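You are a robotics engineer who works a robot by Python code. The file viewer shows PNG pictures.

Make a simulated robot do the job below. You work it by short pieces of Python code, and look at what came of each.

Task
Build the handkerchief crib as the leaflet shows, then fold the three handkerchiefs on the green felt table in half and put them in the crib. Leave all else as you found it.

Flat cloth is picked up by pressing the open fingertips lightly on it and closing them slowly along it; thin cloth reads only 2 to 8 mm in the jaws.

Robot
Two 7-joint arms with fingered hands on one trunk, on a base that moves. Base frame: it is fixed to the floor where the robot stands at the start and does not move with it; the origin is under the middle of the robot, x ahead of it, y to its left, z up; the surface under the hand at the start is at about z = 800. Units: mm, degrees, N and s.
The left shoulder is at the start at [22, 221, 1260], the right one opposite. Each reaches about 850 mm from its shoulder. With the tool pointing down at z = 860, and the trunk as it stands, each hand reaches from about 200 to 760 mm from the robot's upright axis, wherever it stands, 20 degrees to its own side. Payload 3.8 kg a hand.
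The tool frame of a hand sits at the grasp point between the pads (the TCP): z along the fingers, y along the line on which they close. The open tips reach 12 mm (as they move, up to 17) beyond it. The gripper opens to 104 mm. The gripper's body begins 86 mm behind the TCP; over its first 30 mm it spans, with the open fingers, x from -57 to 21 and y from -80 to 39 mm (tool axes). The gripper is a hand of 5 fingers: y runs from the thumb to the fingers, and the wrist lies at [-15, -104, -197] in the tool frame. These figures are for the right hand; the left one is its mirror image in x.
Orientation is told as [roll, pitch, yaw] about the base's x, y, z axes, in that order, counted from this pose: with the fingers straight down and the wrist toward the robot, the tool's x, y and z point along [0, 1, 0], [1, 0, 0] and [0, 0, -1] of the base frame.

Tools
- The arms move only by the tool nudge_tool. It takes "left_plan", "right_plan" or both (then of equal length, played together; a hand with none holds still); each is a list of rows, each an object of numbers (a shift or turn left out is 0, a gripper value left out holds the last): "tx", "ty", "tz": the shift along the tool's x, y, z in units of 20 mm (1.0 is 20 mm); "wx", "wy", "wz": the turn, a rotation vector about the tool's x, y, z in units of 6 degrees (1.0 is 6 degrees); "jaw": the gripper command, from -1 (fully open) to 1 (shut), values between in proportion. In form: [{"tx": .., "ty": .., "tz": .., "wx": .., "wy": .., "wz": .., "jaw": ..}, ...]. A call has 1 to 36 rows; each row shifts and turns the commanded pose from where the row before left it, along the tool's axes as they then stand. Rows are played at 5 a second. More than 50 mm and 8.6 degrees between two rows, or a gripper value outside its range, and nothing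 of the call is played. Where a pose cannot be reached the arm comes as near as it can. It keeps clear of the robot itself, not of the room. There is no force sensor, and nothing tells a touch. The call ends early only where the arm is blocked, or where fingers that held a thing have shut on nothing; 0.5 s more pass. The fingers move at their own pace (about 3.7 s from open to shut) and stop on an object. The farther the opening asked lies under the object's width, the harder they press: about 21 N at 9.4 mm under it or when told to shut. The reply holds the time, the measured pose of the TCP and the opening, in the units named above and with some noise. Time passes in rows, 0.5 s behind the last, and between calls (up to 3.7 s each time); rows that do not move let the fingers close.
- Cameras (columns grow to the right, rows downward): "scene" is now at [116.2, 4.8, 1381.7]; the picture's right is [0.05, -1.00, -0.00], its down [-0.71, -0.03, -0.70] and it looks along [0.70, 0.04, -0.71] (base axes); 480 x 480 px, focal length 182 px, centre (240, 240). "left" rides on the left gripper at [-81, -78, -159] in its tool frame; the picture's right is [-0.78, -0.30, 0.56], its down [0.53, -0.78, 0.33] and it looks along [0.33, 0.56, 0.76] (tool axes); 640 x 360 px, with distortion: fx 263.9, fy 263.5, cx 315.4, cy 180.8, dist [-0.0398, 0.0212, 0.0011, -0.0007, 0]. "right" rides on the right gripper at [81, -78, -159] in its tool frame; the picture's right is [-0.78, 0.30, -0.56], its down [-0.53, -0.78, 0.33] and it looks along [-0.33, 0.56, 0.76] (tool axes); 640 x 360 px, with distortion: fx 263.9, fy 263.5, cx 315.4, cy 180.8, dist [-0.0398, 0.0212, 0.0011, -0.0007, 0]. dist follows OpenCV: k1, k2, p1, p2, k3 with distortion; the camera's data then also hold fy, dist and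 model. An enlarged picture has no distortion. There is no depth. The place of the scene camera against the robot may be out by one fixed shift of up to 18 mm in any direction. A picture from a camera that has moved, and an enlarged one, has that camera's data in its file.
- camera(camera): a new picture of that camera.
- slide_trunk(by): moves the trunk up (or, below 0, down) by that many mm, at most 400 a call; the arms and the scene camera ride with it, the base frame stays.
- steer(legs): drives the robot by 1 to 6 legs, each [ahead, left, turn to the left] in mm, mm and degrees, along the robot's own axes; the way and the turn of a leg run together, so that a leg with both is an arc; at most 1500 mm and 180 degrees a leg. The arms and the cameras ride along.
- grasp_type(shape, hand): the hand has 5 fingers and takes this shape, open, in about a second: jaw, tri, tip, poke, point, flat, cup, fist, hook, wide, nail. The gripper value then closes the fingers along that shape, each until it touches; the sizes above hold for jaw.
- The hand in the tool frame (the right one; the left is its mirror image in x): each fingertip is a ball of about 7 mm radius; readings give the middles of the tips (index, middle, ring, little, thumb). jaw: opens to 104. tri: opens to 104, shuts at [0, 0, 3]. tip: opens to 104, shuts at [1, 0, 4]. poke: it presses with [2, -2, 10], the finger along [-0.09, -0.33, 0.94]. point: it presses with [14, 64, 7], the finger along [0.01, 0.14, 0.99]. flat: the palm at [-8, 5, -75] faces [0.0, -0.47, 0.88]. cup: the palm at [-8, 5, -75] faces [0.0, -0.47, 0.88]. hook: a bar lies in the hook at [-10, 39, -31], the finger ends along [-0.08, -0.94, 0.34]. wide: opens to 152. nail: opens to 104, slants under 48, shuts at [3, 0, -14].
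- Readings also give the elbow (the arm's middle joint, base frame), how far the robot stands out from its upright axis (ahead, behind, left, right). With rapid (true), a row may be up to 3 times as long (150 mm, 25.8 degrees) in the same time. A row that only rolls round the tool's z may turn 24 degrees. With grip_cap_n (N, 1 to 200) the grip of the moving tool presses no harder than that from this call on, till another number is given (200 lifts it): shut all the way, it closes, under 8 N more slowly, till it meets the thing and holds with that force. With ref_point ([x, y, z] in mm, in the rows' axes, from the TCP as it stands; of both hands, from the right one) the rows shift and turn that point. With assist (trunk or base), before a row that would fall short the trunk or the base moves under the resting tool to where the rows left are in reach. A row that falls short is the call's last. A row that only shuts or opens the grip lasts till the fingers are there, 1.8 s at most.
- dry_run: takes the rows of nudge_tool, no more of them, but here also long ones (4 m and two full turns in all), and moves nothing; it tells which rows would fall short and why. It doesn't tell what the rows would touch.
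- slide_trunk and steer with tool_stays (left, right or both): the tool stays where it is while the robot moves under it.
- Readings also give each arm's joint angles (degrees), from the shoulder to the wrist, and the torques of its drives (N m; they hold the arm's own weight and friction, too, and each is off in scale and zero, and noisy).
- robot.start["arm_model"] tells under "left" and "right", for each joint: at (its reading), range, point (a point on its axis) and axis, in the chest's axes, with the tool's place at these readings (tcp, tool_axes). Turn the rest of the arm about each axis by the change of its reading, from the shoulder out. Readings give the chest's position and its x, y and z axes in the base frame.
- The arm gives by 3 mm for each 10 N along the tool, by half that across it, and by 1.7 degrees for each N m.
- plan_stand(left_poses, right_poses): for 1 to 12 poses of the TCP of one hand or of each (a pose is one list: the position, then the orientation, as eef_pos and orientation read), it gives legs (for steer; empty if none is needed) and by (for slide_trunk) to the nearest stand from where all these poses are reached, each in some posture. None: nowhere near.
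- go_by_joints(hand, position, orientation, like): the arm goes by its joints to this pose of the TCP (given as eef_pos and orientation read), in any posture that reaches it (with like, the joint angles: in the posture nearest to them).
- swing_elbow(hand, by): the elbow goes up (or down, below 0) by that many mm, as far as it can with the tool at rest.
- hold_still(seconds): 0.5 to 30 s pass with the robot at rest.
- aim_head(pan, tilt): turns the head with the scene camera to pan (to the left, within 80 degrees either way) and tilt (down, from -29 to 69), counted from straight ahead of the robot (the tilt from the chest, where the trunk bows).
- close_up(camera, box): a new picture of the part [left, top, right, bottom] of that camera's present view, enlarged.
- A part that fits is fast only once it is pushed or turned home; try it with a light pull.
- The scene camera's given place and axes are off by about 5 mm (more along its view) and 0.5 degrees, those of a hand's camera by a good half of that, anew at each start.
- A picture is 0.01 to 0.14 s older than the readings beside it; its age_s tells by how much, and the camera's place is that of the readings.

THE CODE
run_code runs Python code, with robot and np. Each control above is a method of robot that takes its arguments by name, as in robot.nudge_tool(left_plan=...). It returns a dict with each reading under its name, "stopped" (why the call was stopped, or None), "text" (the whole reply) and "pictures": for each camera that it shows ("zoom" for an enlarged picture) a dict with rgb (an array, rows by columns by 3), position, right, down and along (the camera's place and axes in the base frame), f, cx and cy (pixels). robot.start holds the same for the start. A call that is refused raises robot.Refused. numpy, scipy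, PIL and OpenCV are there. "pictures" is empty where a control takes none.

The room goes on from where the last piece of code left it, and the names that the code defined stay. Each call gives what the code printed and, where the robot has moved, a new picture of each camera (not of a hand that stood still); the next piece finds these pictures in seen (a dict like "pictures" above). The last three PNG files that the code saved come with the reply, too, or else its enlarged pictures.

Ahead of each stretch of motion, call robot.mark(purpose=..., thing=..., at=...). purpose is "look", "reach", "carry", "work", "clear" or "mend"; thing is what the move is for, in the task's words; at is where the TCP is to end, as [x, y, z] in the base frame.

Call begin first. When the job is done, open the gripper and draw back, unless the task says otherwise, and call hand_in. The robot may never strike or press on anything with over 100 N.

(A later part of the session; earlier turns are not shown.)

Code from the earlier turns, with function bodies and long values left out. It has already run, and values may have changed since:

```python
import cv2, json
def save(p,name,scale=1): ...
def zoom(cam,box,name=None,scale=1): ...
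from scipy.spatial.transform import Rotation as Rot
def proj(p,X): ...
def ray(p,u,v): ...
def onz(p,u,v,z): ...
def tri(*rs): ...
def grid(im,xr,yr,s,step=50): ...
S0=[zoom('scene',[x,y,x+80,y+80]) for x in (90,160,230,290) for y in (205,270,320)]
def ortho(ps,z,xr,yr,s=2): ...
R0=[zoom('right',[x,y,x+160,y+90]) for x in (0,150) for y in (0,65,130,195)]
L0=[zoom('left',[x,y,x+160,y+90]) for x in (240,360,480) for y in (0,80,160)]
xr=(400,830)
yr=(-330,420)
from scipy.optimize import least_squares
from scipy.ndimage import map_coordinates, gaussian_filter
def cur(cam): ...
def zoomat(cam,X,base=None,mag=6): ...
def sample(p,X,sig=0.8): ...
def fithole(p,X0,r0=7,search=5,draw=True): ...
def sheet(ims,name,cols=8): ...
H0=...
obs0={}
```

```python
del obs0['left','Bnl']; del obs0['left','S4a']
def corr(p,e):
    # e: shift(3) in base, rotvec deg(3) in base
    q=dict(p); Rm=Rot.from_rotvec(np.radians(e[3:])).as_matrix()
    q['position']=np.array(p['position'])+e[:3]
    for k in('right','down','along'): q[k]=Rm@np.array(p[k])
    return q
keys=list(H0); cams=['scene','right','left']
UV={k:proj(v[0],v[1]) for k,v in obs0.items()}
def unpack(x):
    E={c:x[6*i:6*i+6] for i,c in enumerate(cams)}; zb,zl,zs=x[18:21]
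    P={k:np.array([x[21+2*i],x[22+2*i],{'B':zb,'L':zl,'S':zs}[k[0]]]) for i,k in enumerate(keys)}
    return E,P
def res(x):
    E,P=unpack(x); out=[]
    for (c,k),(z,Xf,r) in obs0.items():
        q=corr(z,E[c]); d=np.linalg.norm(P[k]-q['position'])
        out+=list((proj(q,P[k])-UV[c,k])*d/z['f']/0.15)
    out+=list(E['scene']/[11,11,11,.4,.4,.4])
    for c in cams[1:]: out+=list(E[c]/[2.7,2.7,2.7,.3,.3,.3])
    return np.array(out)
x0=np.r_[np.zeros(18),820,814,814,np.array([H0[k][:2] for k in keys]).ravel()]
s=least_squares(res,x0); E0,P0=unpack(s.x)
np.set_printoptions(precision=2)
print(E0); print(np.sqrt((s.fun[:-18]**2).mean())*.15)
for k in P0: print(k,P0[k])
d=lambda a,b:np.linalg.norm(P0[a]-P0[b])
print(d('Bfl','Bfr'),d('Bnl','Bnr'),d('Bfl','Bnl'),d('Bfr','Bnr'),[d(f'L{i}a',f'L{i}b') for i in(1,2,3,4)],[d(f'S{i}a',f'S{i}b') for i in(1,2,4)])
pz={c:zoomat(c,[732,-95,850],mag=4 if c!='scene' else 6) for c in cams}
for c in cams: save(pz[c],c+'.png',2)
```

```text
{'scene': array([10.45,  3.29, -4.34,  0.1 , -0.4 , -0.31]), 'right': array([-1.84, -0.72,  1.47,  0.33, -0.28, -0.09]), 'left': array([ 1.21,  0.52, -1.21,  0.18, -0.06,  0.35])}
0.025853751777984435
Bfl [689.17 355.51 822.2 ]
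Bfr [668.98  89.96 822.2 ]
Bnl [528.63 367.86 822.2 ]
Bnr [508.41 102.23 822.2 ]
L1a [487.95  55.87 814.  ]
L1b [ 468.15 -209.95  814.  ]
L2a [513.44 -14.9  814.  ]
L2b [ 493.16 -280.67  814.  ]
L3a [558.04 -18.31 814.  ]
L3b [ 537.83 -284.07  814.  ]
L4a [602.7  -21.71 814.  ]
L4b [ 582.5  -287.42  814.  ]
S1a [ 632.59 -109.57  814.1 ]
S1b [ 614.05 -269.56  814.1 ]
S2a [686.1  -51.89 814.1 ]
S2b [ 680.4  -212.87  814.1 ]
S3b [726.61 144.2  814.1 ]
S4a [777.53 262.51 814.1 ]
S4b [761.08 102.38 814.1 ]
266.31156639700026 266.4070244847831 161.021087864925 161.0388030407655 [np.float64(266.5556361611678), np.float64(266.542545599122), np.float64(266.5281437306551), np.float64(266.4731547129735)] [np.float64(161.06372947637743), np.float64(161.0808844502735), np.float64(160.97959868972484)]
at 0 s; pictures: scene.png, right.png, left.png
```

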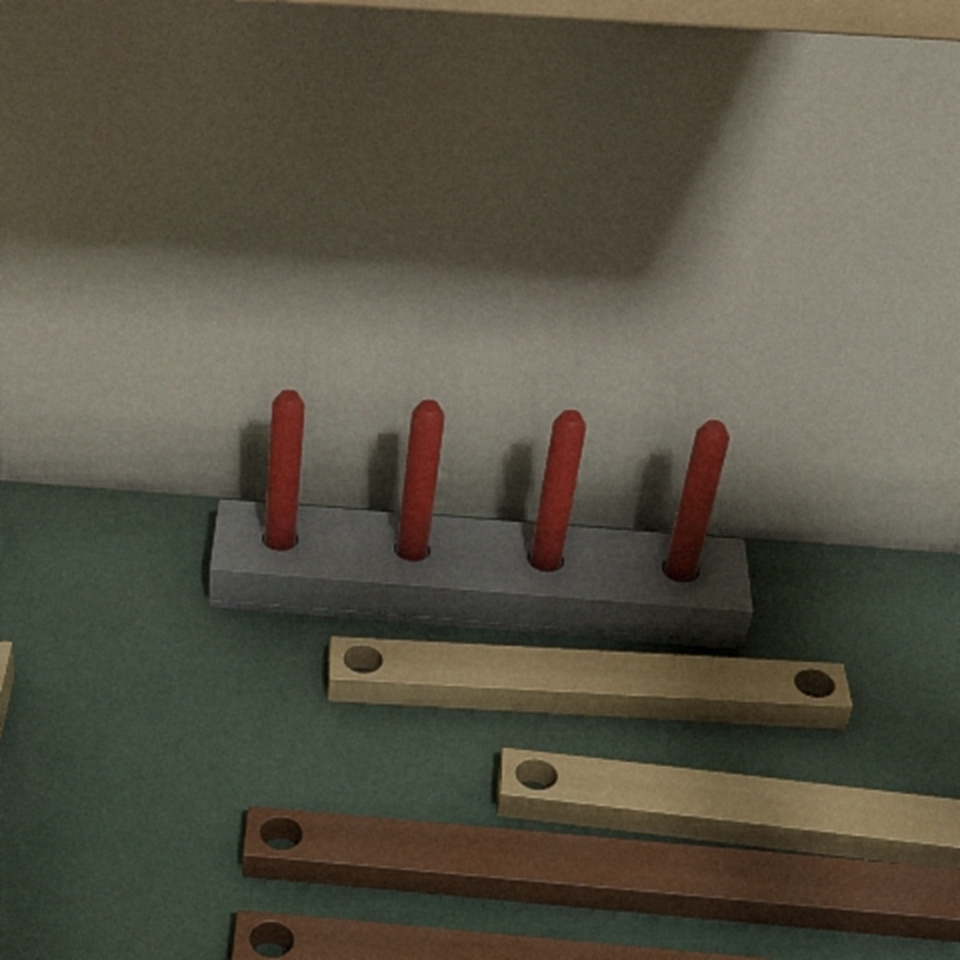

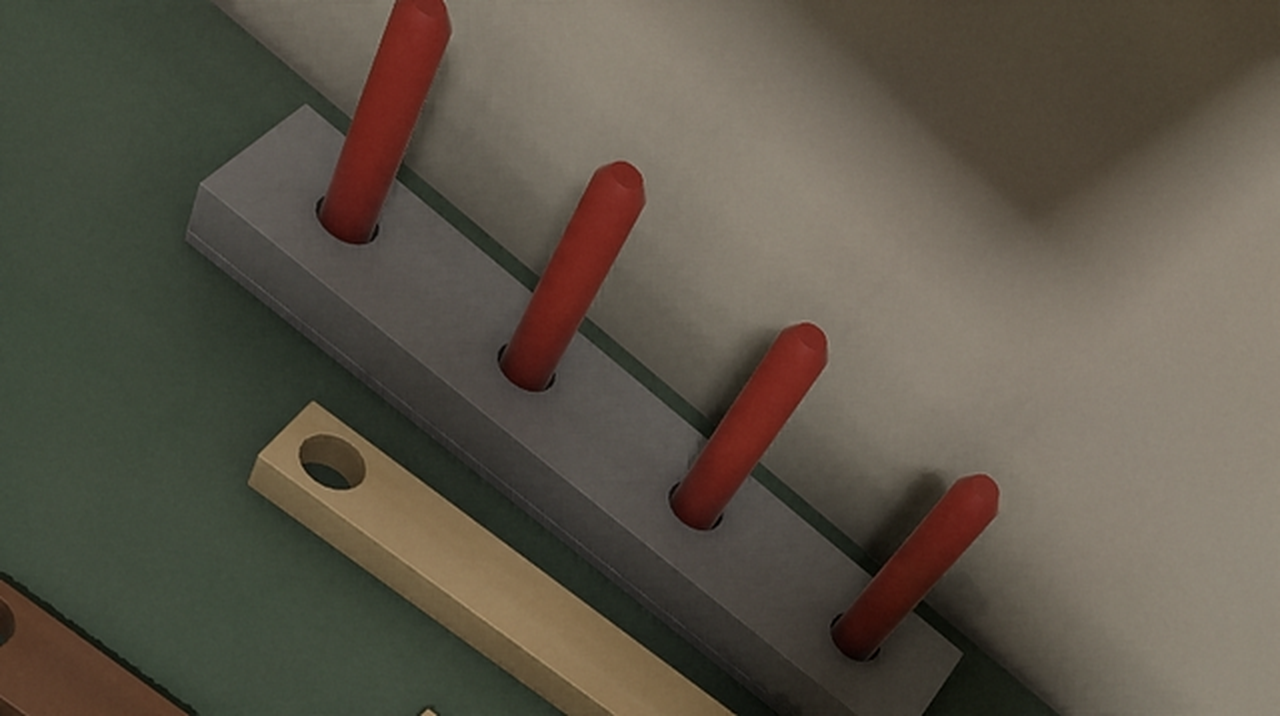

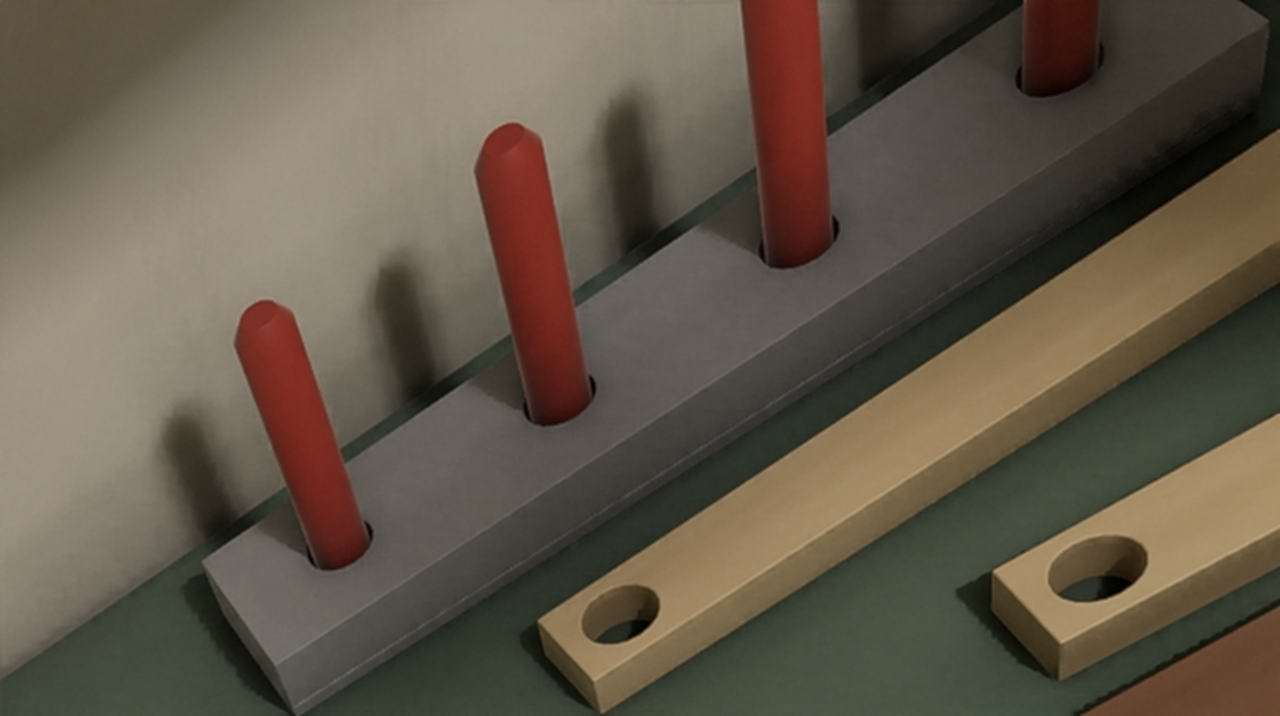

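```python
C={c:corr(pz[c],E0[c]) for c in cams}
def T(**kw): return tri(*[ray(C[c],v[0]/2,v[1]/2) for c,v in kw.items()])
print('top1',T(scene=(288,395),left=(265,314)))
print('top2',T(scene=(429,405),left=(511,138),right=(623,175)))
print('top3',T(scene=(570,415),right=(807,335)))
print('top4',T(scene=(713,425),right=(983,486)))
print('b1',T(scene=(280,541),left=(340,545),right=(348,220)))
print('b2',T(scene=(413,551),left=(560,400),right=(527,366)))
print('b3',T(scene=(546,561),left=(799,240),right=(696,505)))
print('b4',T(scene=(681,571),left=(1060,68),right=(856,636)))
print('holder far left top',T(scene=(219,500),left=(203,562),right=(306,104)))
print('holder near left top',T(scene=(212,569),left=(277,664),right=(201,184)))
print('holder near left bot',T(scene=(210,605),left=(297,714),right=(186,236)))
print('slat near left top',T(scene=(330,678),left=(594,682),right=(258,456)))
print('slat near left bot',T(scene=(330,700),left=(601,713),right=(249,483)))
print('slat far left top',T(scene=(332,636),left=(538,621),right=(314,401)))
F={c:corr(robot.start['pictures'][c],E0[c]) for c in cams}
a=corr(zoom('scene',[260,130,340,210],'a.png',2),E0['scene']); b=corr(zoom('right',[280,0,460,101],'b.png',2),E0['right']); c=corr(zoom('left',[20,60,260,195],'c.png',2),E0['left'])
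```

```text
top1 (array([734.63, -21.11, 896.  ]), array([0.12, 0.12]))
top2 (array([734.2 , -71.05, 893.15]), array([0.39, 0.28, 0.17]))
top3 (array([ 730.5 , -119.91,  893.38]), array([0.21, 0.21]))
top4 (array([ 728.76, -169.59,  891.96]), array([0.18, 0.18]))
b1 (array([741.72, -21.91, 820.92]), array([0.4 , 0.26, 0.19]))
b2 (array([737.59, -71.55, 821.44]), array([0.51, 0.05, 0.46]))
b3 (array([ 733.72, -121.08,  821.79]), array([0.49, 0.19, 0.36]))
b4 (array([ 730.12, -170.7 ,  821.72]), array([0.4 , 0.06, 0.46]))
holder far left top (array([762.29,   1.26, 822.16]), array([0.24, 0.17, 0.12]))
holder near left top (array([722.75,   3.77, 822.64]), array([0.17, 0.15, 0.11]))
holder near left bot (array([723.14,   3.97, 803.84]), array([0.19, 0.04, 0.15]))
slat near left top (array([675.64, -39.71, 814.28]), array([0.24, 0.11, 0.17]))
slat near left bot (array([676.12, -40.05, 802.78]), array([0.39, 0.19, 0.2 ]))
slat far left top (array([697.3 , -40.74, 814.22]), array([0.24, 0.22, 0.03]))
at 0 s; pictures: a.png, b.png, c.png
```

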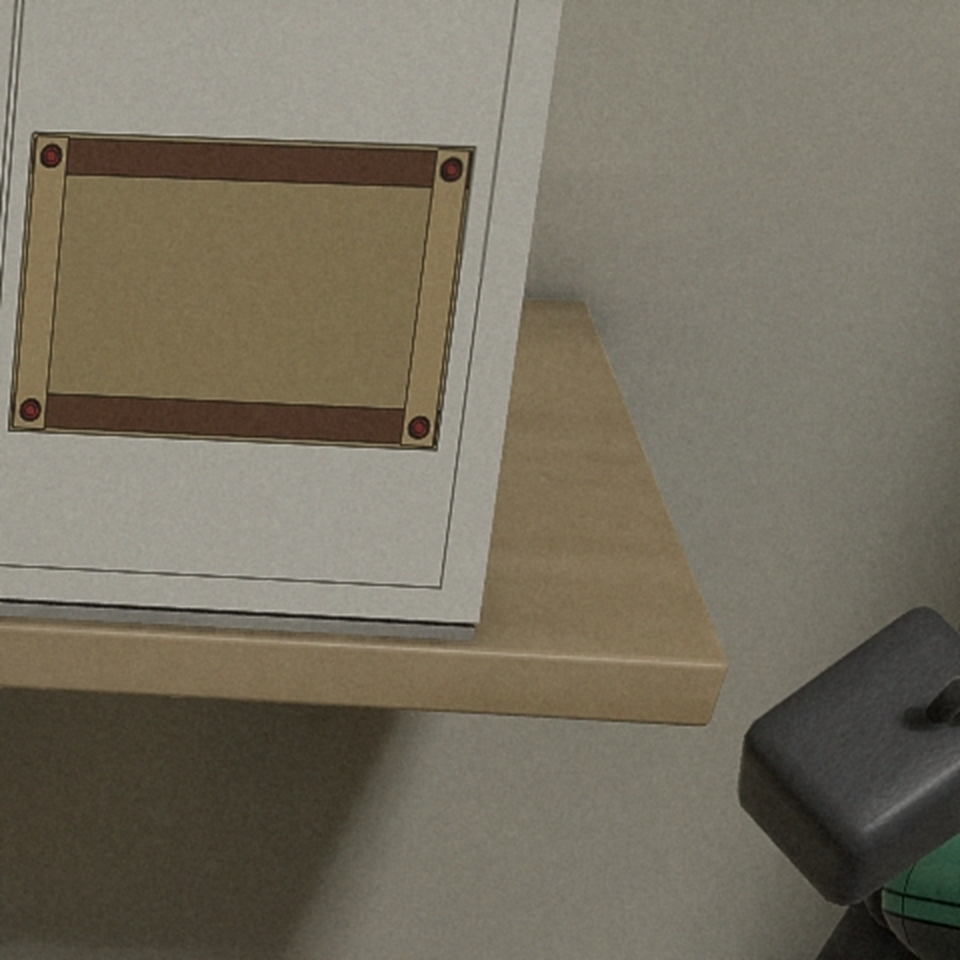

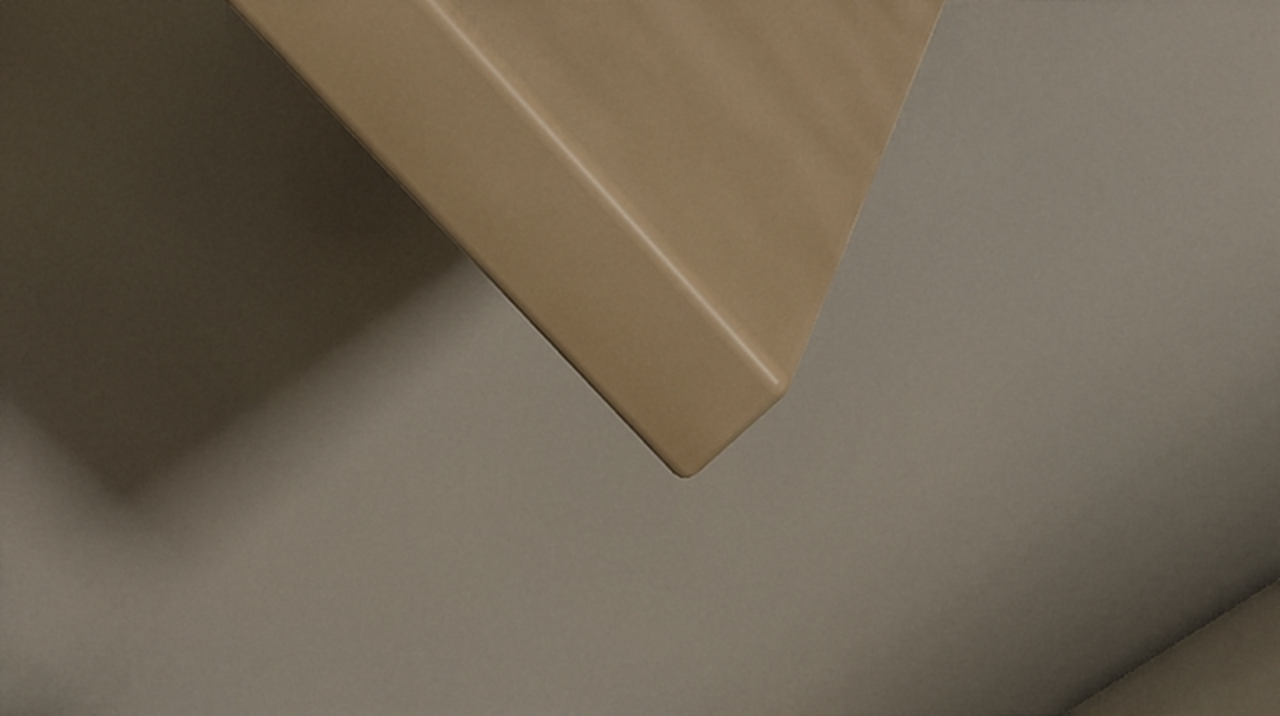

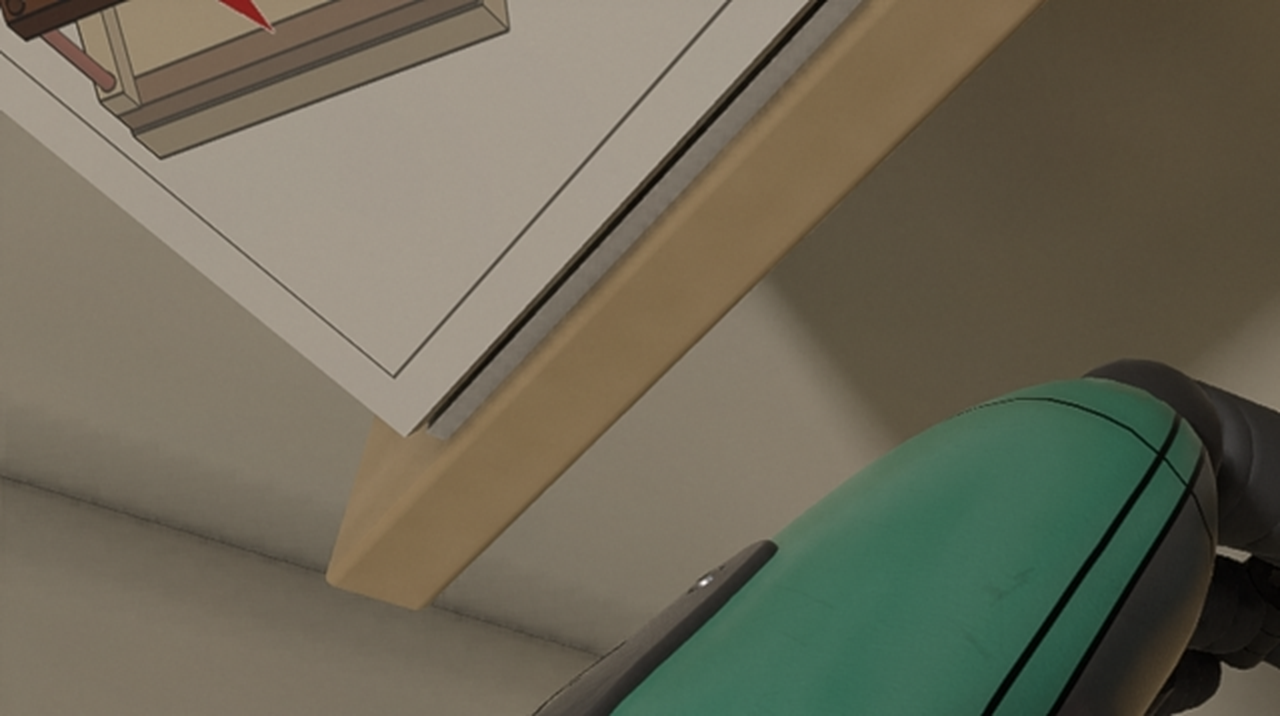

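```python
t1=tri(ray(a,727/2,663/2),ray(b,786/2,390/2)); t2=tri(ray(a,710/2,725/2),ray(b,686/2,480/2)); print(t1,t2)
print('left top',onz(c,326/2,582/2,t1[0][2]),'left bot',onz(c,420/2,610/2,t2[0][2]))
print('back',onz(a,584/2,302/2,t1[0][2]))
print('leaflet',onz(a,480/2,625/2,t1[0][2]+6))
S0c=[corr(p,E0['scene']) for p in S0]
xr=(200,880);yr=(-380,460)
save(grid(ortho(S0c,802.5,xr,yr,1.7),xr,yr,1.7),'o.png')
zoom('scene',[300,120,480,420],'a.png',2); zoom('scene',[0,120,200,420],'b.png',2);
```

```text
(array([ 572.  , -181.67, 1143.33]), array([0.04, 0.04])) (array([ 565.69, -179.81, 1131.94]), array([0.03, 0.03]))
left top [ 613.3   343.4  1143.33] left bot [ 603.2   331.48 1131.94]
back [ 781.71 -197.32 1143.33]
leaflet [ 575.58 -127.93 1149.33]
at 0 s; pictures: o.png, a.png, b.png
```

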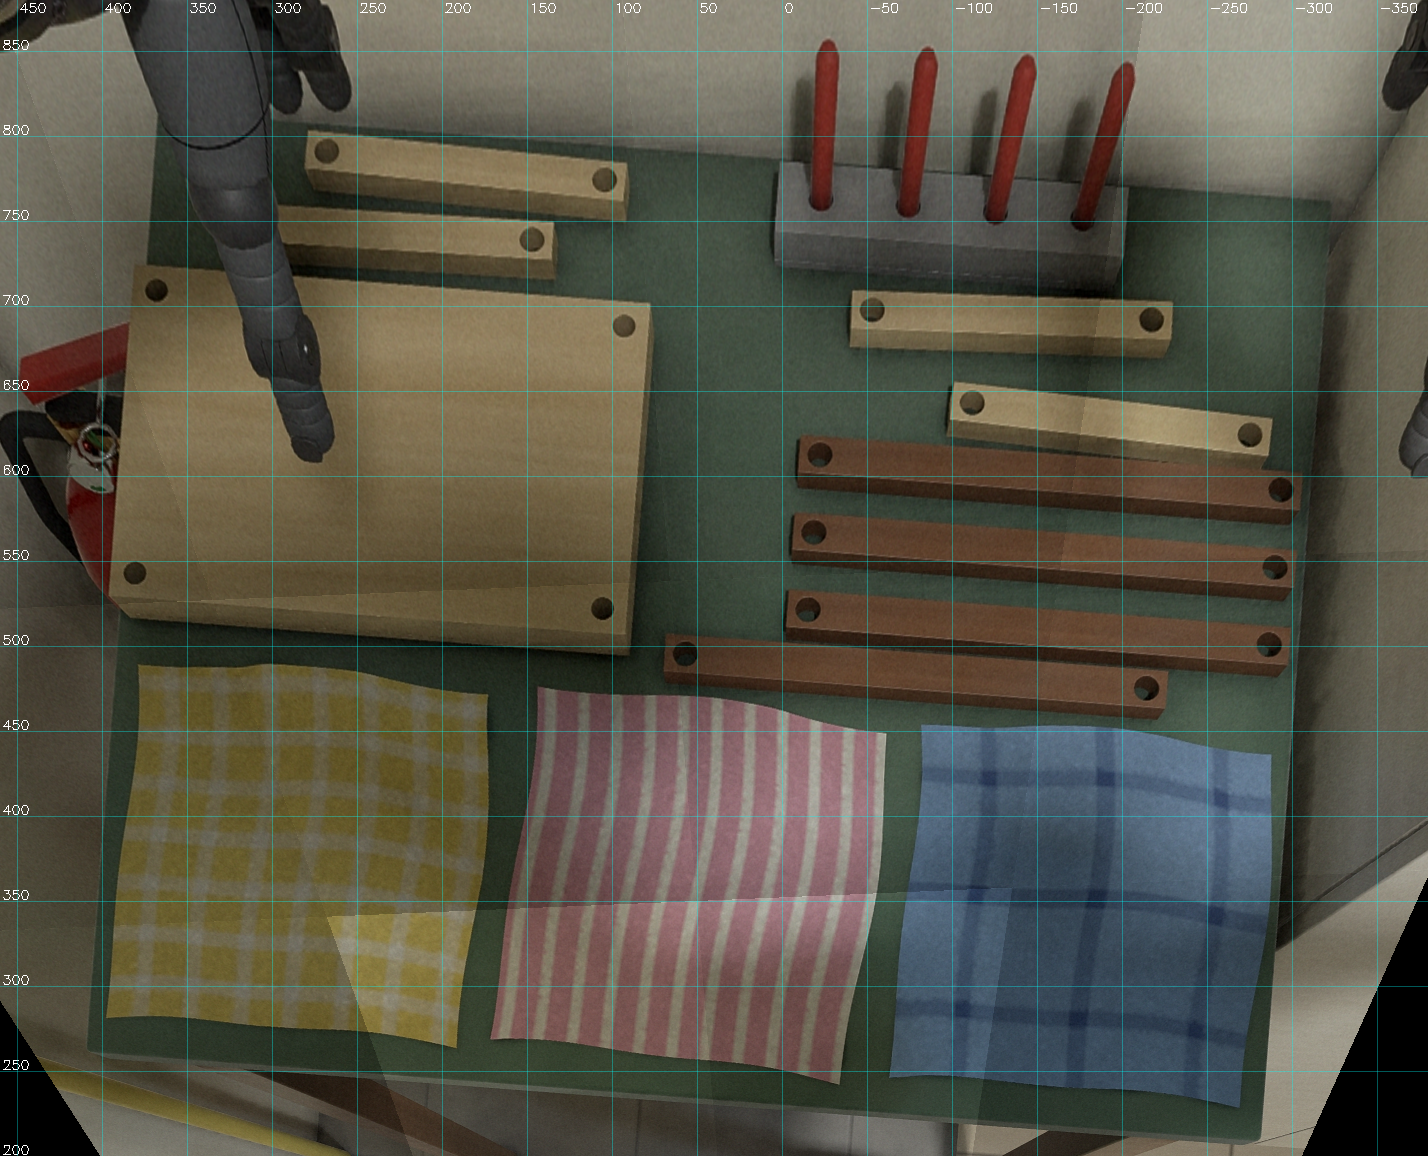

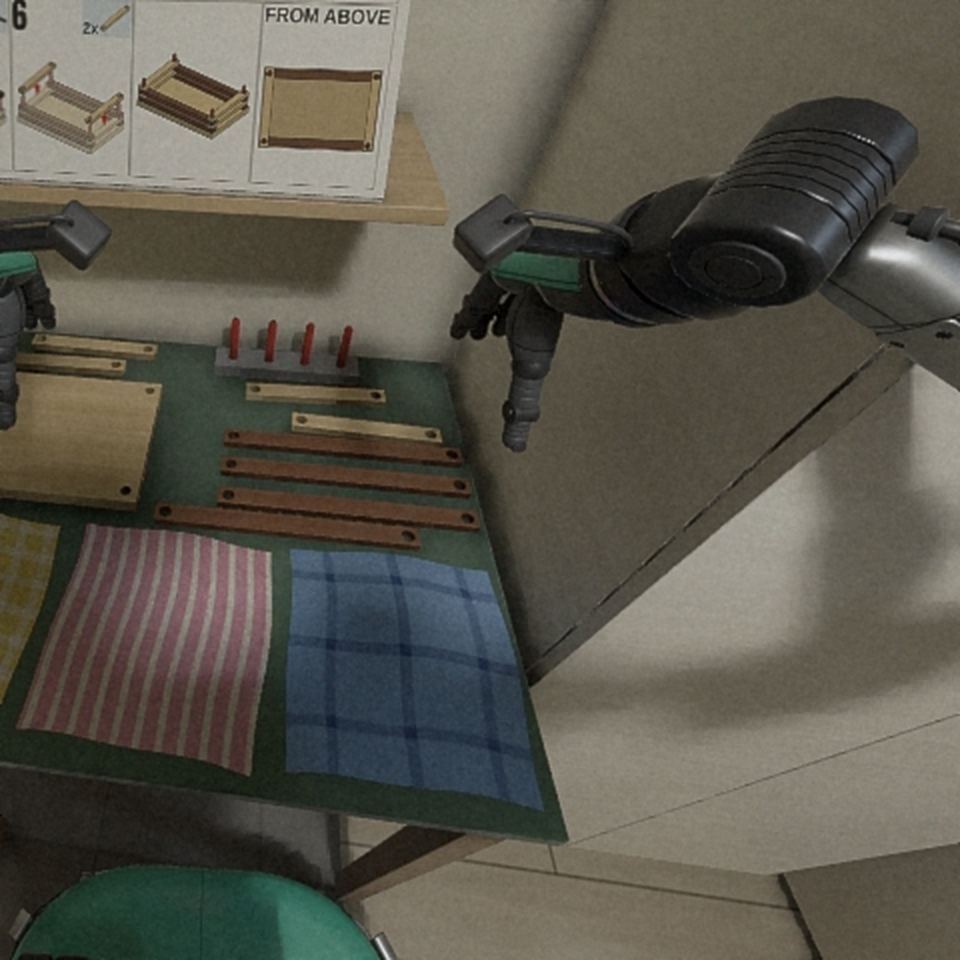

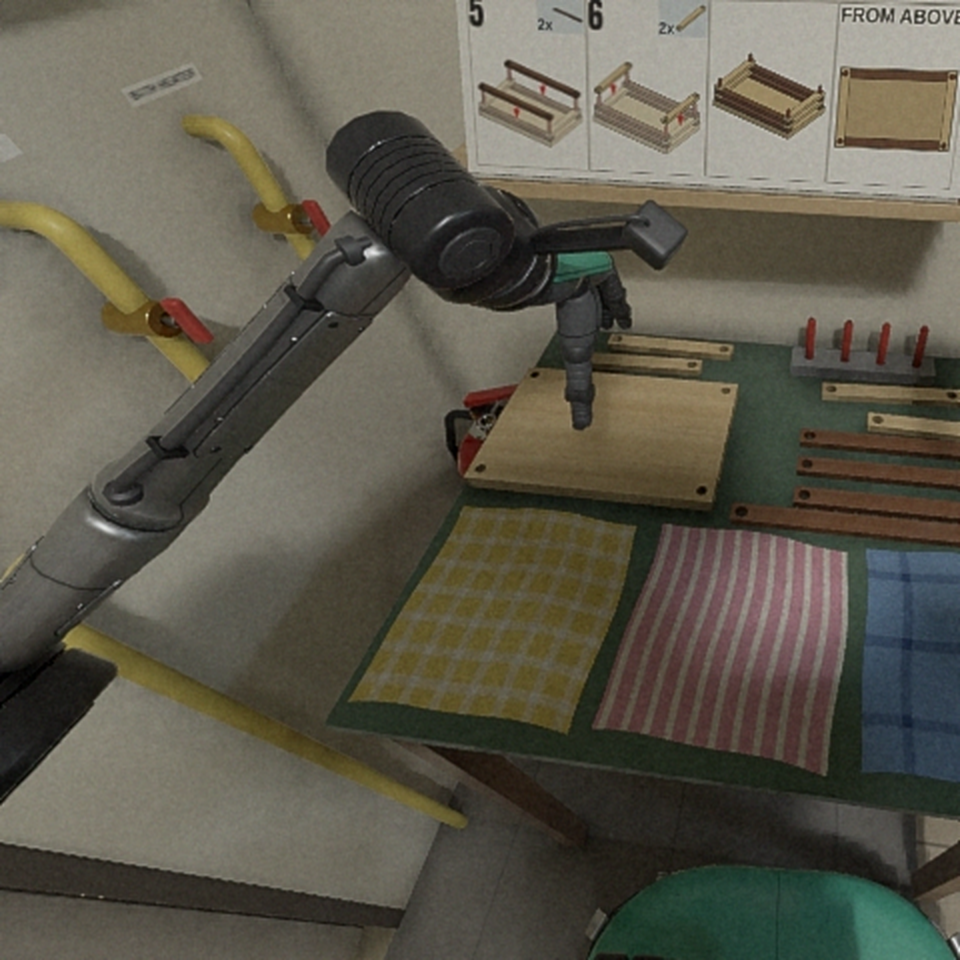

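```python
AM=robot.start['arm_model']
def chest(r):
    return np.array(r['chest position']),np.array(r['chest axes']).T
def fk(hand,q,ch):
    m=AM[hand]; Rc=np.eye(3); tc=np.zeros(3); pts=[];axs=[]
    for i in range(7):
        p=np.array(m['point'][i]); ax=np.array(m['axis'][i]); ax=ax/np.linalg.norm(ax)
        pts.append(Rc@p+tc); axs.append(Rc@ax)
        Ri=Rot.from_rotvec(ax*np.radians(q[i]-m['at'][i])).as_matrix()
        tc=Rc@(p-Ri@p)+tc; Rc=Rc@Ri
    tcp=Rc@np.array(m['tcp'])+tc; Rt=Rc@np.array(m['tool_axes']).T
    o,Rch=ch
    return Rch@tcp+o,Rch@Rt,np.array(pts)@Rch.T+o,np.array(axs)@Rch.T
ch0=chest(robot.start)
for h in('left','right'):
    p,Rt,pts,axs=fk(h,robot.start[h+'_joint angles'],ch0); print(h,p,robot.start[h+'_eef_pos'],pts[3],robot.start[h+'_elbow']); print(pts[5],axs[4:],Rt.T@(pts[5]-p),Rt.T@axs[6])
def drawcyl(im,p,c,ax,r,l0,l1,sc,col):
    e1=np.cross(ax,[.3,.2,1]); e1/=np.linalg.norm(e1); e2=np.cross(ax,e1); t=np.linspace(0,2*np.pi,60)
    for l in(l0,l1):
        X=c+ax*l+r*(np.cos(t)[:,None]*e1+np.sin(t)[:,None]*e2)
        cv2.polylines(im,[(proj(p,X)*sc).astype(np.int32)],True,col,1)
ims=[]
for h,box in(('left',[80,135,240,295]),('right',[320,130,480,290])):
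    z=corr(zoom('scene',box),E0['scene']); im=cv2.resize(np.clip(z['rgb']*1.6,0,255).astype(np.uint8),None,fx=1.6,fy=1.6,interpolation=cv2.INTER_CUBIC)
    p,Rt,pts,axs=fk(h,robot.start[h+'_joint angles'],ch0)
    drawcyl(im,z,pts[5],axs[5],35,-45,45,1.6,(0,255,255))
    for X in list(pts[4:])+[p]+[p+Rt@np.array(f) for f in robot.start[h+'_fingertips']]:
        u,v=proj(z,X)*1.6; cv2.circle(im,(int(u),int(v)),3,(255,255,0),-1)
    ims.append(im)
save(np.hstack(ims),'a.png')
Fs=F['scene']
for uv in[(125,410),(147,378),(112,460),(357,383),(425,393),(287,378),(287,400),(345,333),(460,228)]: print(uv,onz(Fs,*uv,0),onz(Fs,*uv,802),onz(Fs,*uv,1100))
```

```text
left [ 467.16  158.61 1051.11] [467.1, 158.4, 1050.3] [ 179.26  393.31 1082.42] [179.1, 393.0, 1082.1]
[ 362.63  175.72 1248.1 ] [[-0.48  0.69 -0.54]
 [-0.56 -0.72 -0.41]
 [-0.6   0.01  0.8 ]] [  14.99 -104.43 -197.2 ] [-0.  -0.6 -0.8]
right [ 451.5  -203.83 1068.84] [451.9, -203.9, 1068.3] [ 155.2  -459.99 1154.09] [154.9, -459.7, 1153.9]
[ 347.6  -217.43 1266.47] [[ 0.51  0.78  0.36]
 [ 0.62 -0.62  0.47]
 [ 0.6  -0.01 -0.8 ]] [ -14.93 -104.47 -197.22] [0.  0.6 0.8]
(125, 410) [148.98 651.85   0.  ] [135.98 277.01 802.  ] [ 131.15  137.72 1100.  ]
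(147, 378) [294.61 587.81   0.  ] [196.81 250.25 802.  ] [ 160.47  124.83 1100.  ]
(112, 460) [-27.54 627.69   0.  ] [ 62.24 266.91 802.  ] [  95.6   132.86 1100.  ]
(357, 383) [ 325.45 -679.39    0.  ] [ 209.69 -279.09  802.  ] [ 166.68 -130.35 1100.  ]
(425, 393) [  295.72 -1053.88     0.  ] [ 197.27 -435.52  802.  ] [ 160.69 -205.76 1100.  ]
(287, 378) [ 331.56 -264.49    0.  ] [ 212.25 -105.78  802.  ] [ 167.91  -46.8  1100.  ]
(287, 400) [ 230.09 -250.49    0.  ] [169.86 -99.92 802.  ] [ 147.48  -43.98 1100.  ]
(345, 333) [ 607.31 -709.82    0.  ] [ 327.43 -291.8   802.  ] [ 223.44 -136.48 1100.  ]
(460, 228) [ 1804.78 -2428.19     0.  ] [  827.65 -1009.61   802.  ] [ 464.57 -482.5  1100.  ]
at 0 s; pictures: a.png
```

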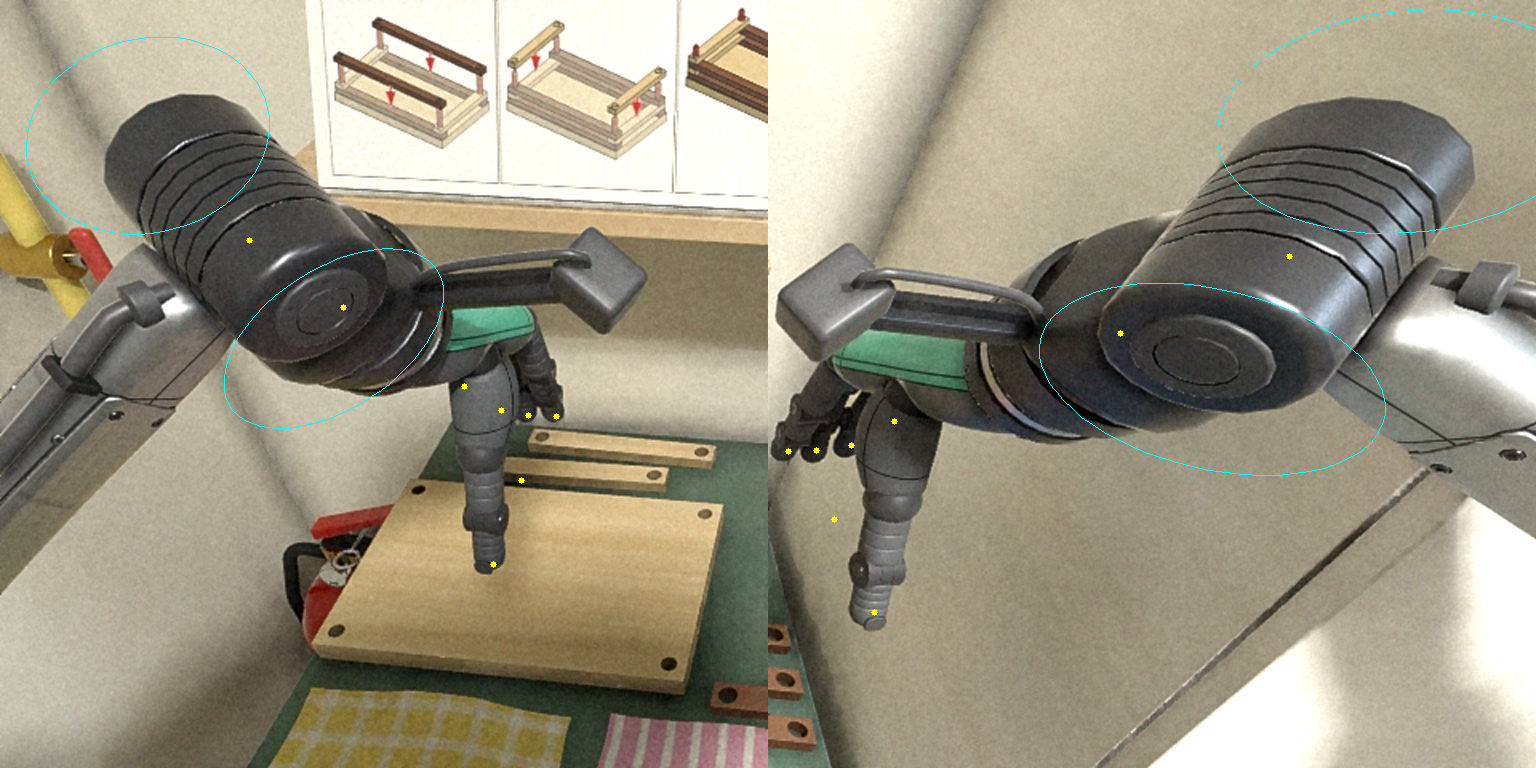

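```python
RB=np.array([[0,1,0],[1,0,0],[0,0,-1.]]).T
def Rof(rpy): return Rot.from_euler('xyz',rpy,degrees=True).as_matrix()@RB
def rpyof(Rm): return Rot.from_matrix(Rm@RB.T).as_euler('xyz',degrees=True)
poses=[[738,-22,882,0,-15,-4],[730,-170,882,0,-15,-4],[730,-170,912,0,-15,-4],[689,355,905,0,-12,-4],[529,368,905,0,-12,-4],[508,102,905,0,-12,-4],[478,-77,812,0,0,-4],[593,-155,812,0,0,-4],[683,-132,812,0,0,-2],[623,-190,812,0,0,-6],[679,223,905,0,0,-4],[729,224,812,0,0,-4]]
print(robot.plan_stand(left_poses=poses)['text'])
print(robot.plan_stand(left_poses=poses[:1]+poses[3:8]+poses[10:])['text'])
a=corr(zoom('scene',[135,110,215,190],'a.png',2),E0['scene']); c=corr(zoom('left',[0,0,240,135],'c.png',2),E0['left'])
b=corr(zoom('scene',[120,330,340,480],'b.png',2),E0['scene'])
```

```text
legs: [[-75.0, 0.0, 0.0], [0.0, 0.0, -30.0]]
by: -300.0
legs: []
by: -300.0
at 0 s; pictures: scene, a.png, c.png, b.png
```

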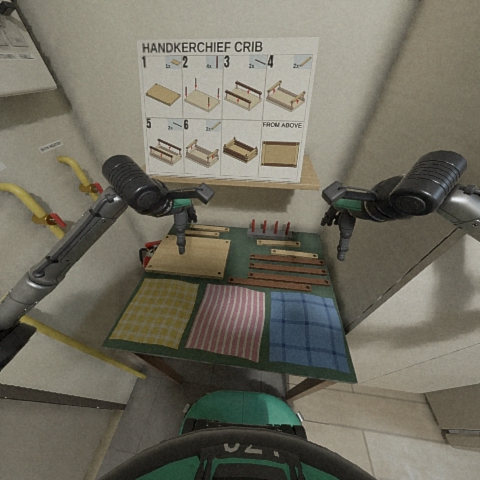

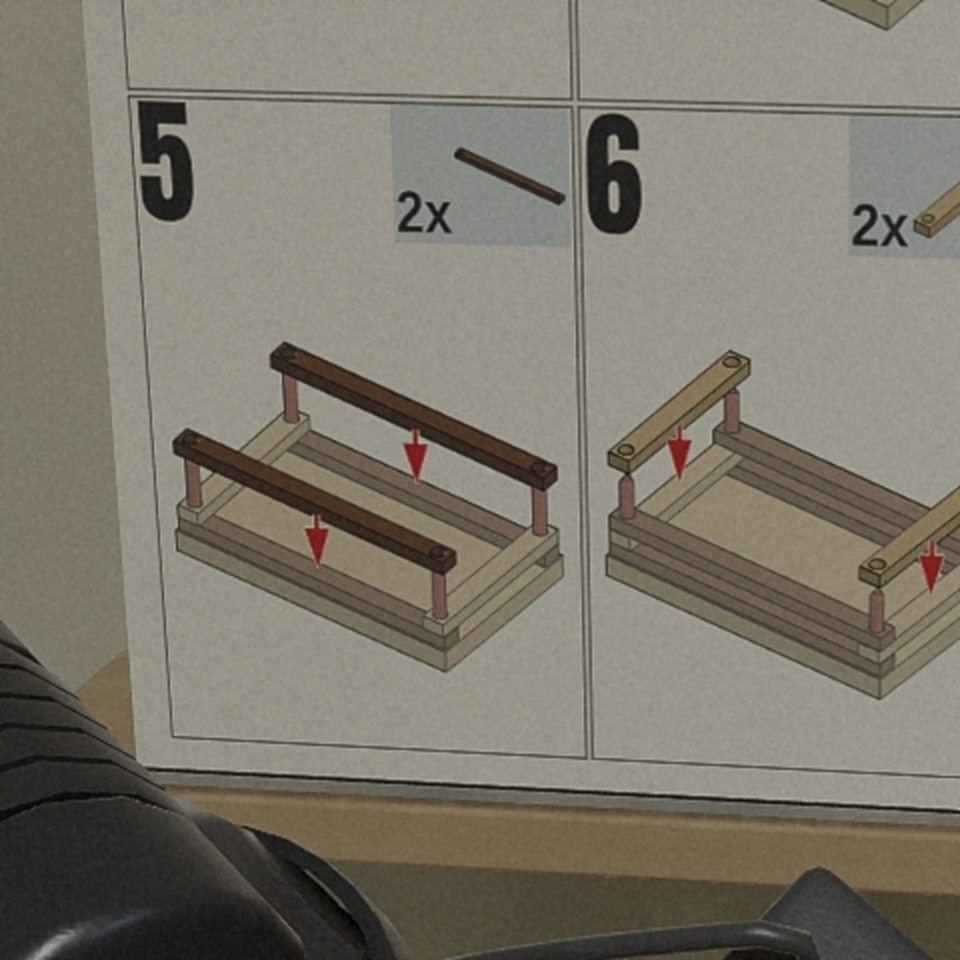

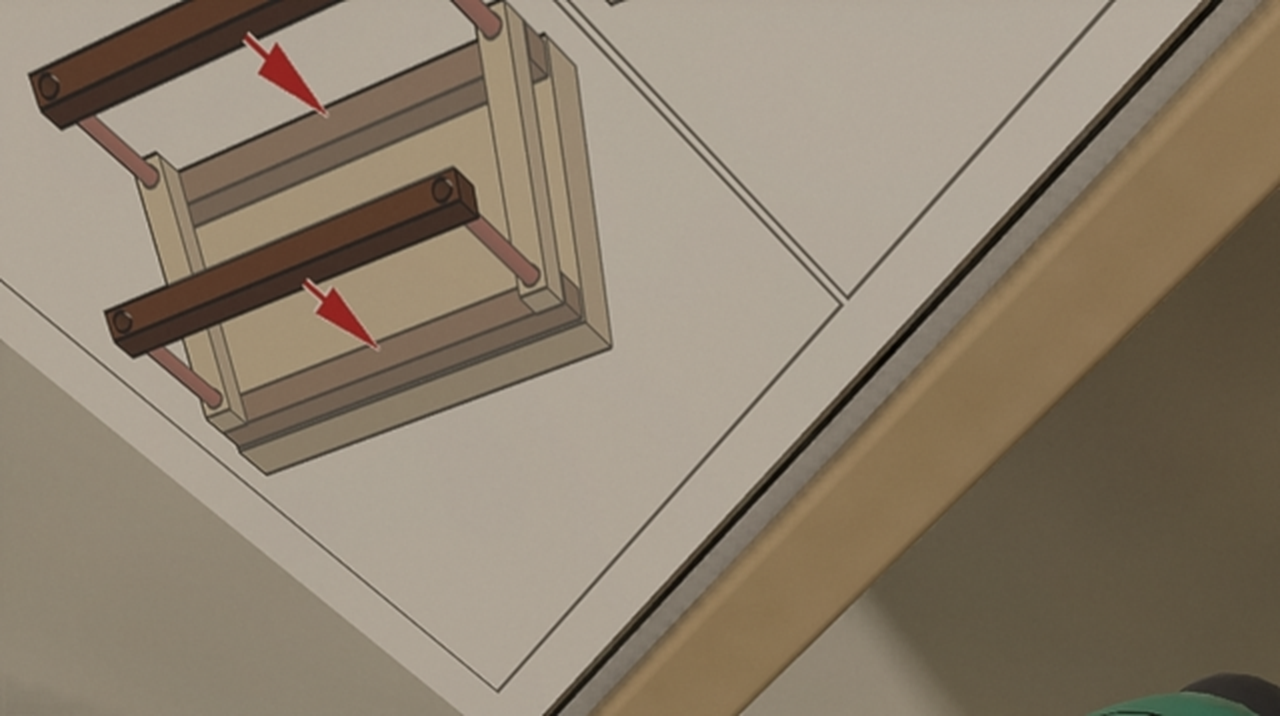

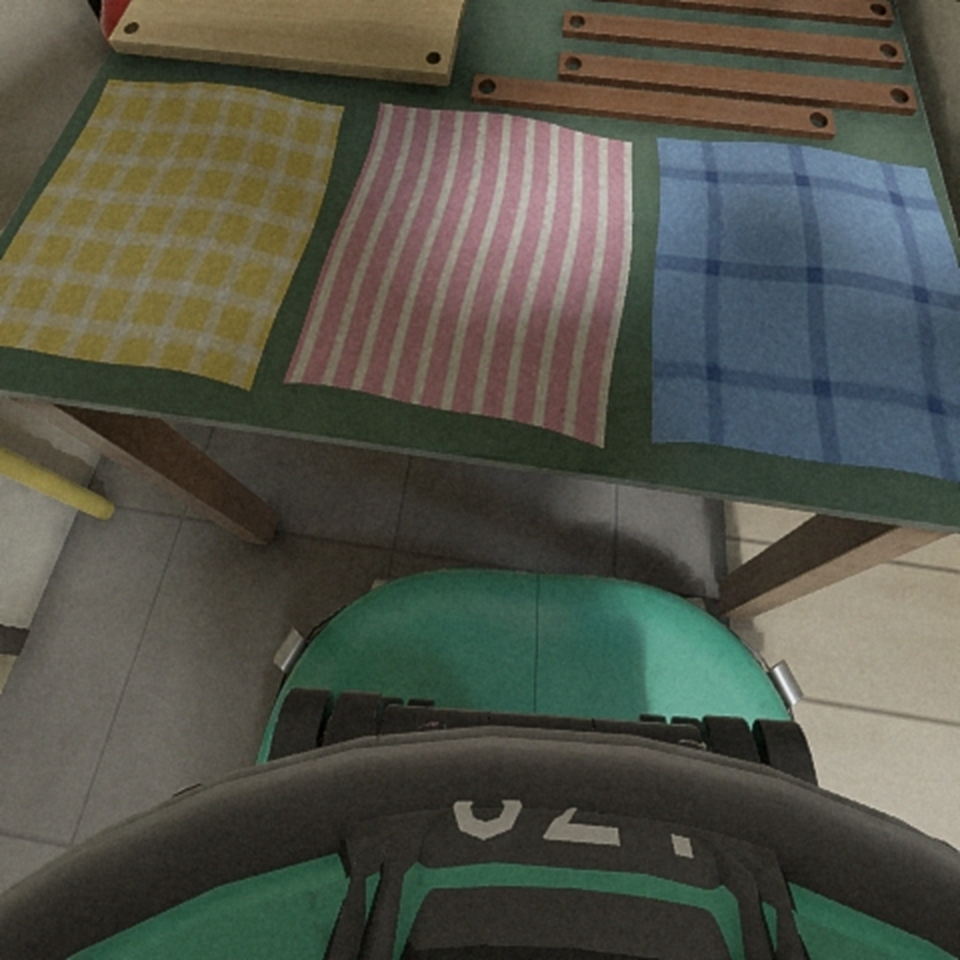

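```python
print(tri(ray(a,172/2,736/2),ray(c,498/2,691/2)),tri(ray(a,587/2,758/2),ray(c,843/2,303/2)))
print('leg L',onz(b,265/2,543/2,0),'leg R',onz(b,722/2,620/2,0),onz(b,718/2,590/2,0),'base',onz(b,535/2,572/2,200),onz(b,535/2,572/2,300), 'wall',onz(b,100/2,455/2,0),onz(b,10/2,690/2,0))
ST=dict(robot.start)
def pose(h,r=None):
    r=r or ST; return np.array(r[h+'_eef_pos'],float),Rof(r[h+'_orientation'])
def row(p0,R0,p1,R1,jaw=None):
    t=R0.T@(p1-p0)/20; w=np.degrees(Rot.from_matrix(R0.T@R1).as_rotvec())/6
    d=dict(tx=t[0],ty=t[1],tz=t[2],wx=w[0],wy=w[1],wz=w[2]); d={k:float(v) for k,v in d.items()}
    if jaw is not None: d['jaw']=float(jaw)
    return d
def dry(h,P,rpy):
    p,Rm=pose(h); r=robot.dry_run(**{h+'_plan':[row(p,Rm,np.array(P,float),Rof(rpy))]}); print(h,P,rpy,r['text'])
dry('left',[738,-22,882],[0,-15,-4]);dry('left',[735,-71,882],[0,-15,-4]);dry('left',[735,-71,882],[0,-15,-20]);dry('left',[593,-155,812],[0,0,-4]);dry('left',[689,355,905],[0,-12,-4]);dry('left',[770,182,812],[0,-10,-4])
dry('right',[669,90,905],[0,-12,-4]);dry('right',[730,-120,882],[0,-15,-4]);dry('right',[589,96,905],[0,0,86]);dry('right',[600,145,860],[0,0,20])
```

```text
(array([ 606.4 ,  281.22, 1157.44]), array([0.16, 0.16])) (array([ 598.99,  182.42, 1157.35]), array([0.07, 0.07]))
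leg L [273.02 373.61   0.  ] leg R [ 220.86 -240.6     0.  ] [ 250.54 -239.26    0.  ] base [239.28   3.97 200.  ] [229.71   4.32 300.  ] wall [362.81 642.42   0.  ] [116.89 650.68   0.  ]
left [738, -22, 882] [0, -15, -4] left hand would fall short: row 1 (row 1: the arm is stretched; short by 22.0 mm and 1.0 degrees; the last pose is in reach with the trunk moved by -150.0 mm; with assist the robot looks for a place from which the rows are in reach)
left fingertips at the last pose, as now bent (base frame): [[794.0, -32.0, 895.0], [797.0, -15.0, 894.0], [798.0, 1.0, 898.0], [791.0, 17.0, 916.0], [682.0, -18.0, 865.0]]
left [735, -71, 882] [0, -15, -4] left hand would fall short: row 1 (row 1: the arm is stretched; short by 40.0 mm and 2.0 degrees; the last pose is in reach with the trunk moved by -200.0 mm; with assist the robot looks for a place from which the rows are in reach)
left fingertips at the last pose, as now bent (base frame): [[791.0, -81.0, 895.0], [794.0, -64.0, 894.0], [795.0, -48.0, 898.0], [788.0, -32.0, 916.0], [679.0, -67.0, 865.0]]
left [735, -71, 882] [0, -15, -20] left hand would fall short: row 1 (row 1: the arm is stretched; short by 36.0 mm and 2.0 degrees; the last pose is in reach with the trunk moved by -200.0 mm; with assist the robot looks for a place from which the rows are in reach)
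left fingertips at the last pose, as now bent (base frame): [[786.0, -96.0, 895.0], [793.0, -81.0, 894.0], [799.0, -66.0, 898.0], [797.0, -48.0, 916.0], [682.0, -52.0, 865.0]]
left [593, -155, 812] [0, 0, -4] left hand would fall short: row 1 (row 1: joint 2 at its end (1 is at the shoulder); short by 22.0 mm and 0.0 degrees; the last pose is in reach with the trunk moved by -150.0 mm; with assist the robot looks for a place from which the rows are in reach)
left fingertips at the last pose, as now bent (base frame): [[651.0, -165.0, 809.0], [653.0, -148.0, 808.0], [655.0, -132.0, 812.0], [653.0, -116.0, 831.0], [534.0, -151.0, 810.0]]
left [689, 355, 905] [0, -12, -4] every row is in reach
left fingertips at the last pose, as now bent (base frame): [[746.0, 345.0, 915.0], [748.0, 362.0, 914.0], [750.0, 378.0, 918.0], [744.0, 394.0, 936.0], [632.0, 359.0, 891.0]]
left [770, 182, 812] [0, -10, -4] left hand would fall short: row 1 (row 1: the arm is stretched; short by 53.0 mm and 1.0 degrees; the last pose is in reach with the trunk moved by -200.0 mm; with assist the robot looks for a place from which the rows are in reach)
left fingertips at the last pose, as now bent (base frame): [[827.0, 172.0, 820.0], [830.0, 189.0, 819.0], [831.0, 205.0, 823.0], [826.0, 221.0, 841.0], [713.0, 186.0, 800.0]]
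right [669, 90, 905] [0, -12, -4] every row is in reach
right fingertips at the last pose, as now bent (base frame): [[727.0, 92.0, 915.0], [727.0, 75.0, 914.0], [725.0, 58.0, 918.0], [718.0, 43.0, 936.0], [612.0, 94.0, 891.0]]
right [730, -120, 882] [0, -15, -4] every row is in reach
right fingertips at the last pose, as now bent (base frame): [[787.0, -118.0, 895.0], [787.0, -135.0, 894.0], [785.0, -152.0, 898.0], [777.0, -167.0, 916.0], [674.0, -116.0, 865.0]]
right [589, 96, 905] [0, 0, 86] right hand would fall short: row 1 (row 1: the arm is stretched; short by 8.0 mm and 2.0 degrees; the last pose is in reach with the trunk moved by -150.0 mm; with assist the robot looks for a place from which the rows are in reach)
right fingertips at the last pose, as now bent (base frame): [[587.0, 154.0, 902.0], [604.0, 154.0, 901.0], [621.0, 153.0, 905.0], [636.0, 150.0, 924.0], [585.0, 37.0, 903.0]]
right [600, 145, 860] [0, 0, 20] every row is in reach
right fingertips at the last pose, as now bent (base frame): [[653.0, 170.0, 857.0], [659.0, 155.0, 856.0], [665.0, 139.0, 860.0], [668.0, 124.0, 879.0], [545.0, 125.0, 858.0]]
at 0 s; pictures: scene
```

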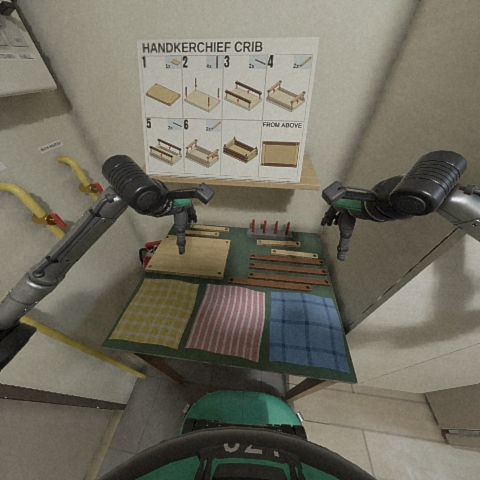

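```python
def campose(p): return np.array(p['position'],float),np.array([p['right'],p['down'],p['along']],float).T
def orthon(M):
    u,_,vt=np.linalg.svd(M); return u@vt
LOG=[]
def upd(r,show=True):
    global ST
    ST=r; LOG.append({k:v for k,v in r.items() if k not in('pictures',)})
    if show:
        print('t',r['time'],'stopped',r['stopped'])
        for h in('left','right'): print(h,r[h+'_eef_pos'],r[h+'_orientation'],'w',r[h+'_gripper_width'],'q',r[h+'_joint angles'],'elb',r[h+'_elbow'])
    return r
robot.mark(purpose='reach',thing='first pin of the crib',at=[738,-22,882])
r=upd(robot.slide_trunk(by=-150)); print(r['text'])
```

```text
t 2.5 stopped None
left [466.6, 158.7, 902.1] [-0.6, -0.2, -0.2] w 103.7 q [38.1, 33.8, -23.0, 133.8, 27.4, -106.6, 40.7] elb [203.0, 373.9, 890.2]
right [451.3, -203.9, 919.5] [-0.3, 0.0, 0.1] w 103.7 q [41.5, 54.8, -22.7, 137.5, 45.1, -98.0, 49.2] elb [178.9, -453.0, 960.0]
time: 2.5
left_eef_pos: [466.6, 158.7, 902.1]
left_orientation: [-0.6, -0.2, -0.2]
left_gripper_width: 103.7
left_shape: jaw
left_fingertips: [[-5.7, 58.3, 2.9], [11.9, 60.0, 4.0], [27.2, 59.4, -0.3], [43.4, 56.5, -19.4], [0.0, -59.0, 2.1]]
left_joint angles: [38.1, 33.8, -23.0, 133.8, 27.4, -106.6, 40.7]
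left_joint torques: [10.13, 2.25, 3.04, 3.62, -0.6, 0.96, -0.1]
left_elbow: [203.0, 373.9, 890.2]
right_eef_pos: [451.3, -203.9, 919.5]
right_orientation: [-0.3, 0.0, 0.1]
right_gripper_width: 103.7
right_shape: jaw
right_fingertips: [[5.6, 57.1, 2.8], [-10.8, 59.3, 3.9], [-28.1, 59.0, -0.5], [-42.9, 56.9, -19.0], [-0.2, -58.9, 2.0]]
right_joint angles: [41.5, 54.8, -22.7, 137.5, 45.1, -98.0, 49.2]
right_joint torques: [7.99, 5.12, 7.91, 1.59, -0.77, 0.48, -0.13]
right_elbow: [178.9, -453.0, 960.0]
trunk travel left (down, up): [-183.0, 274.0]
robot x, y, heading: [2.8, 5.5, -0.2]
stands out: [540.0, 320.0, 450.0, 530.0]
chest position: [26.2, -0.0, 1107.4]
chest axes: [[0.9808, 0.0, -0.195], [0.0, 1.0, 0.0], [0.195, 0.0, 0.9808]]
head pan, tilt: [2.8, 42.9]
at 2 s; pictures: scene, right, left
```

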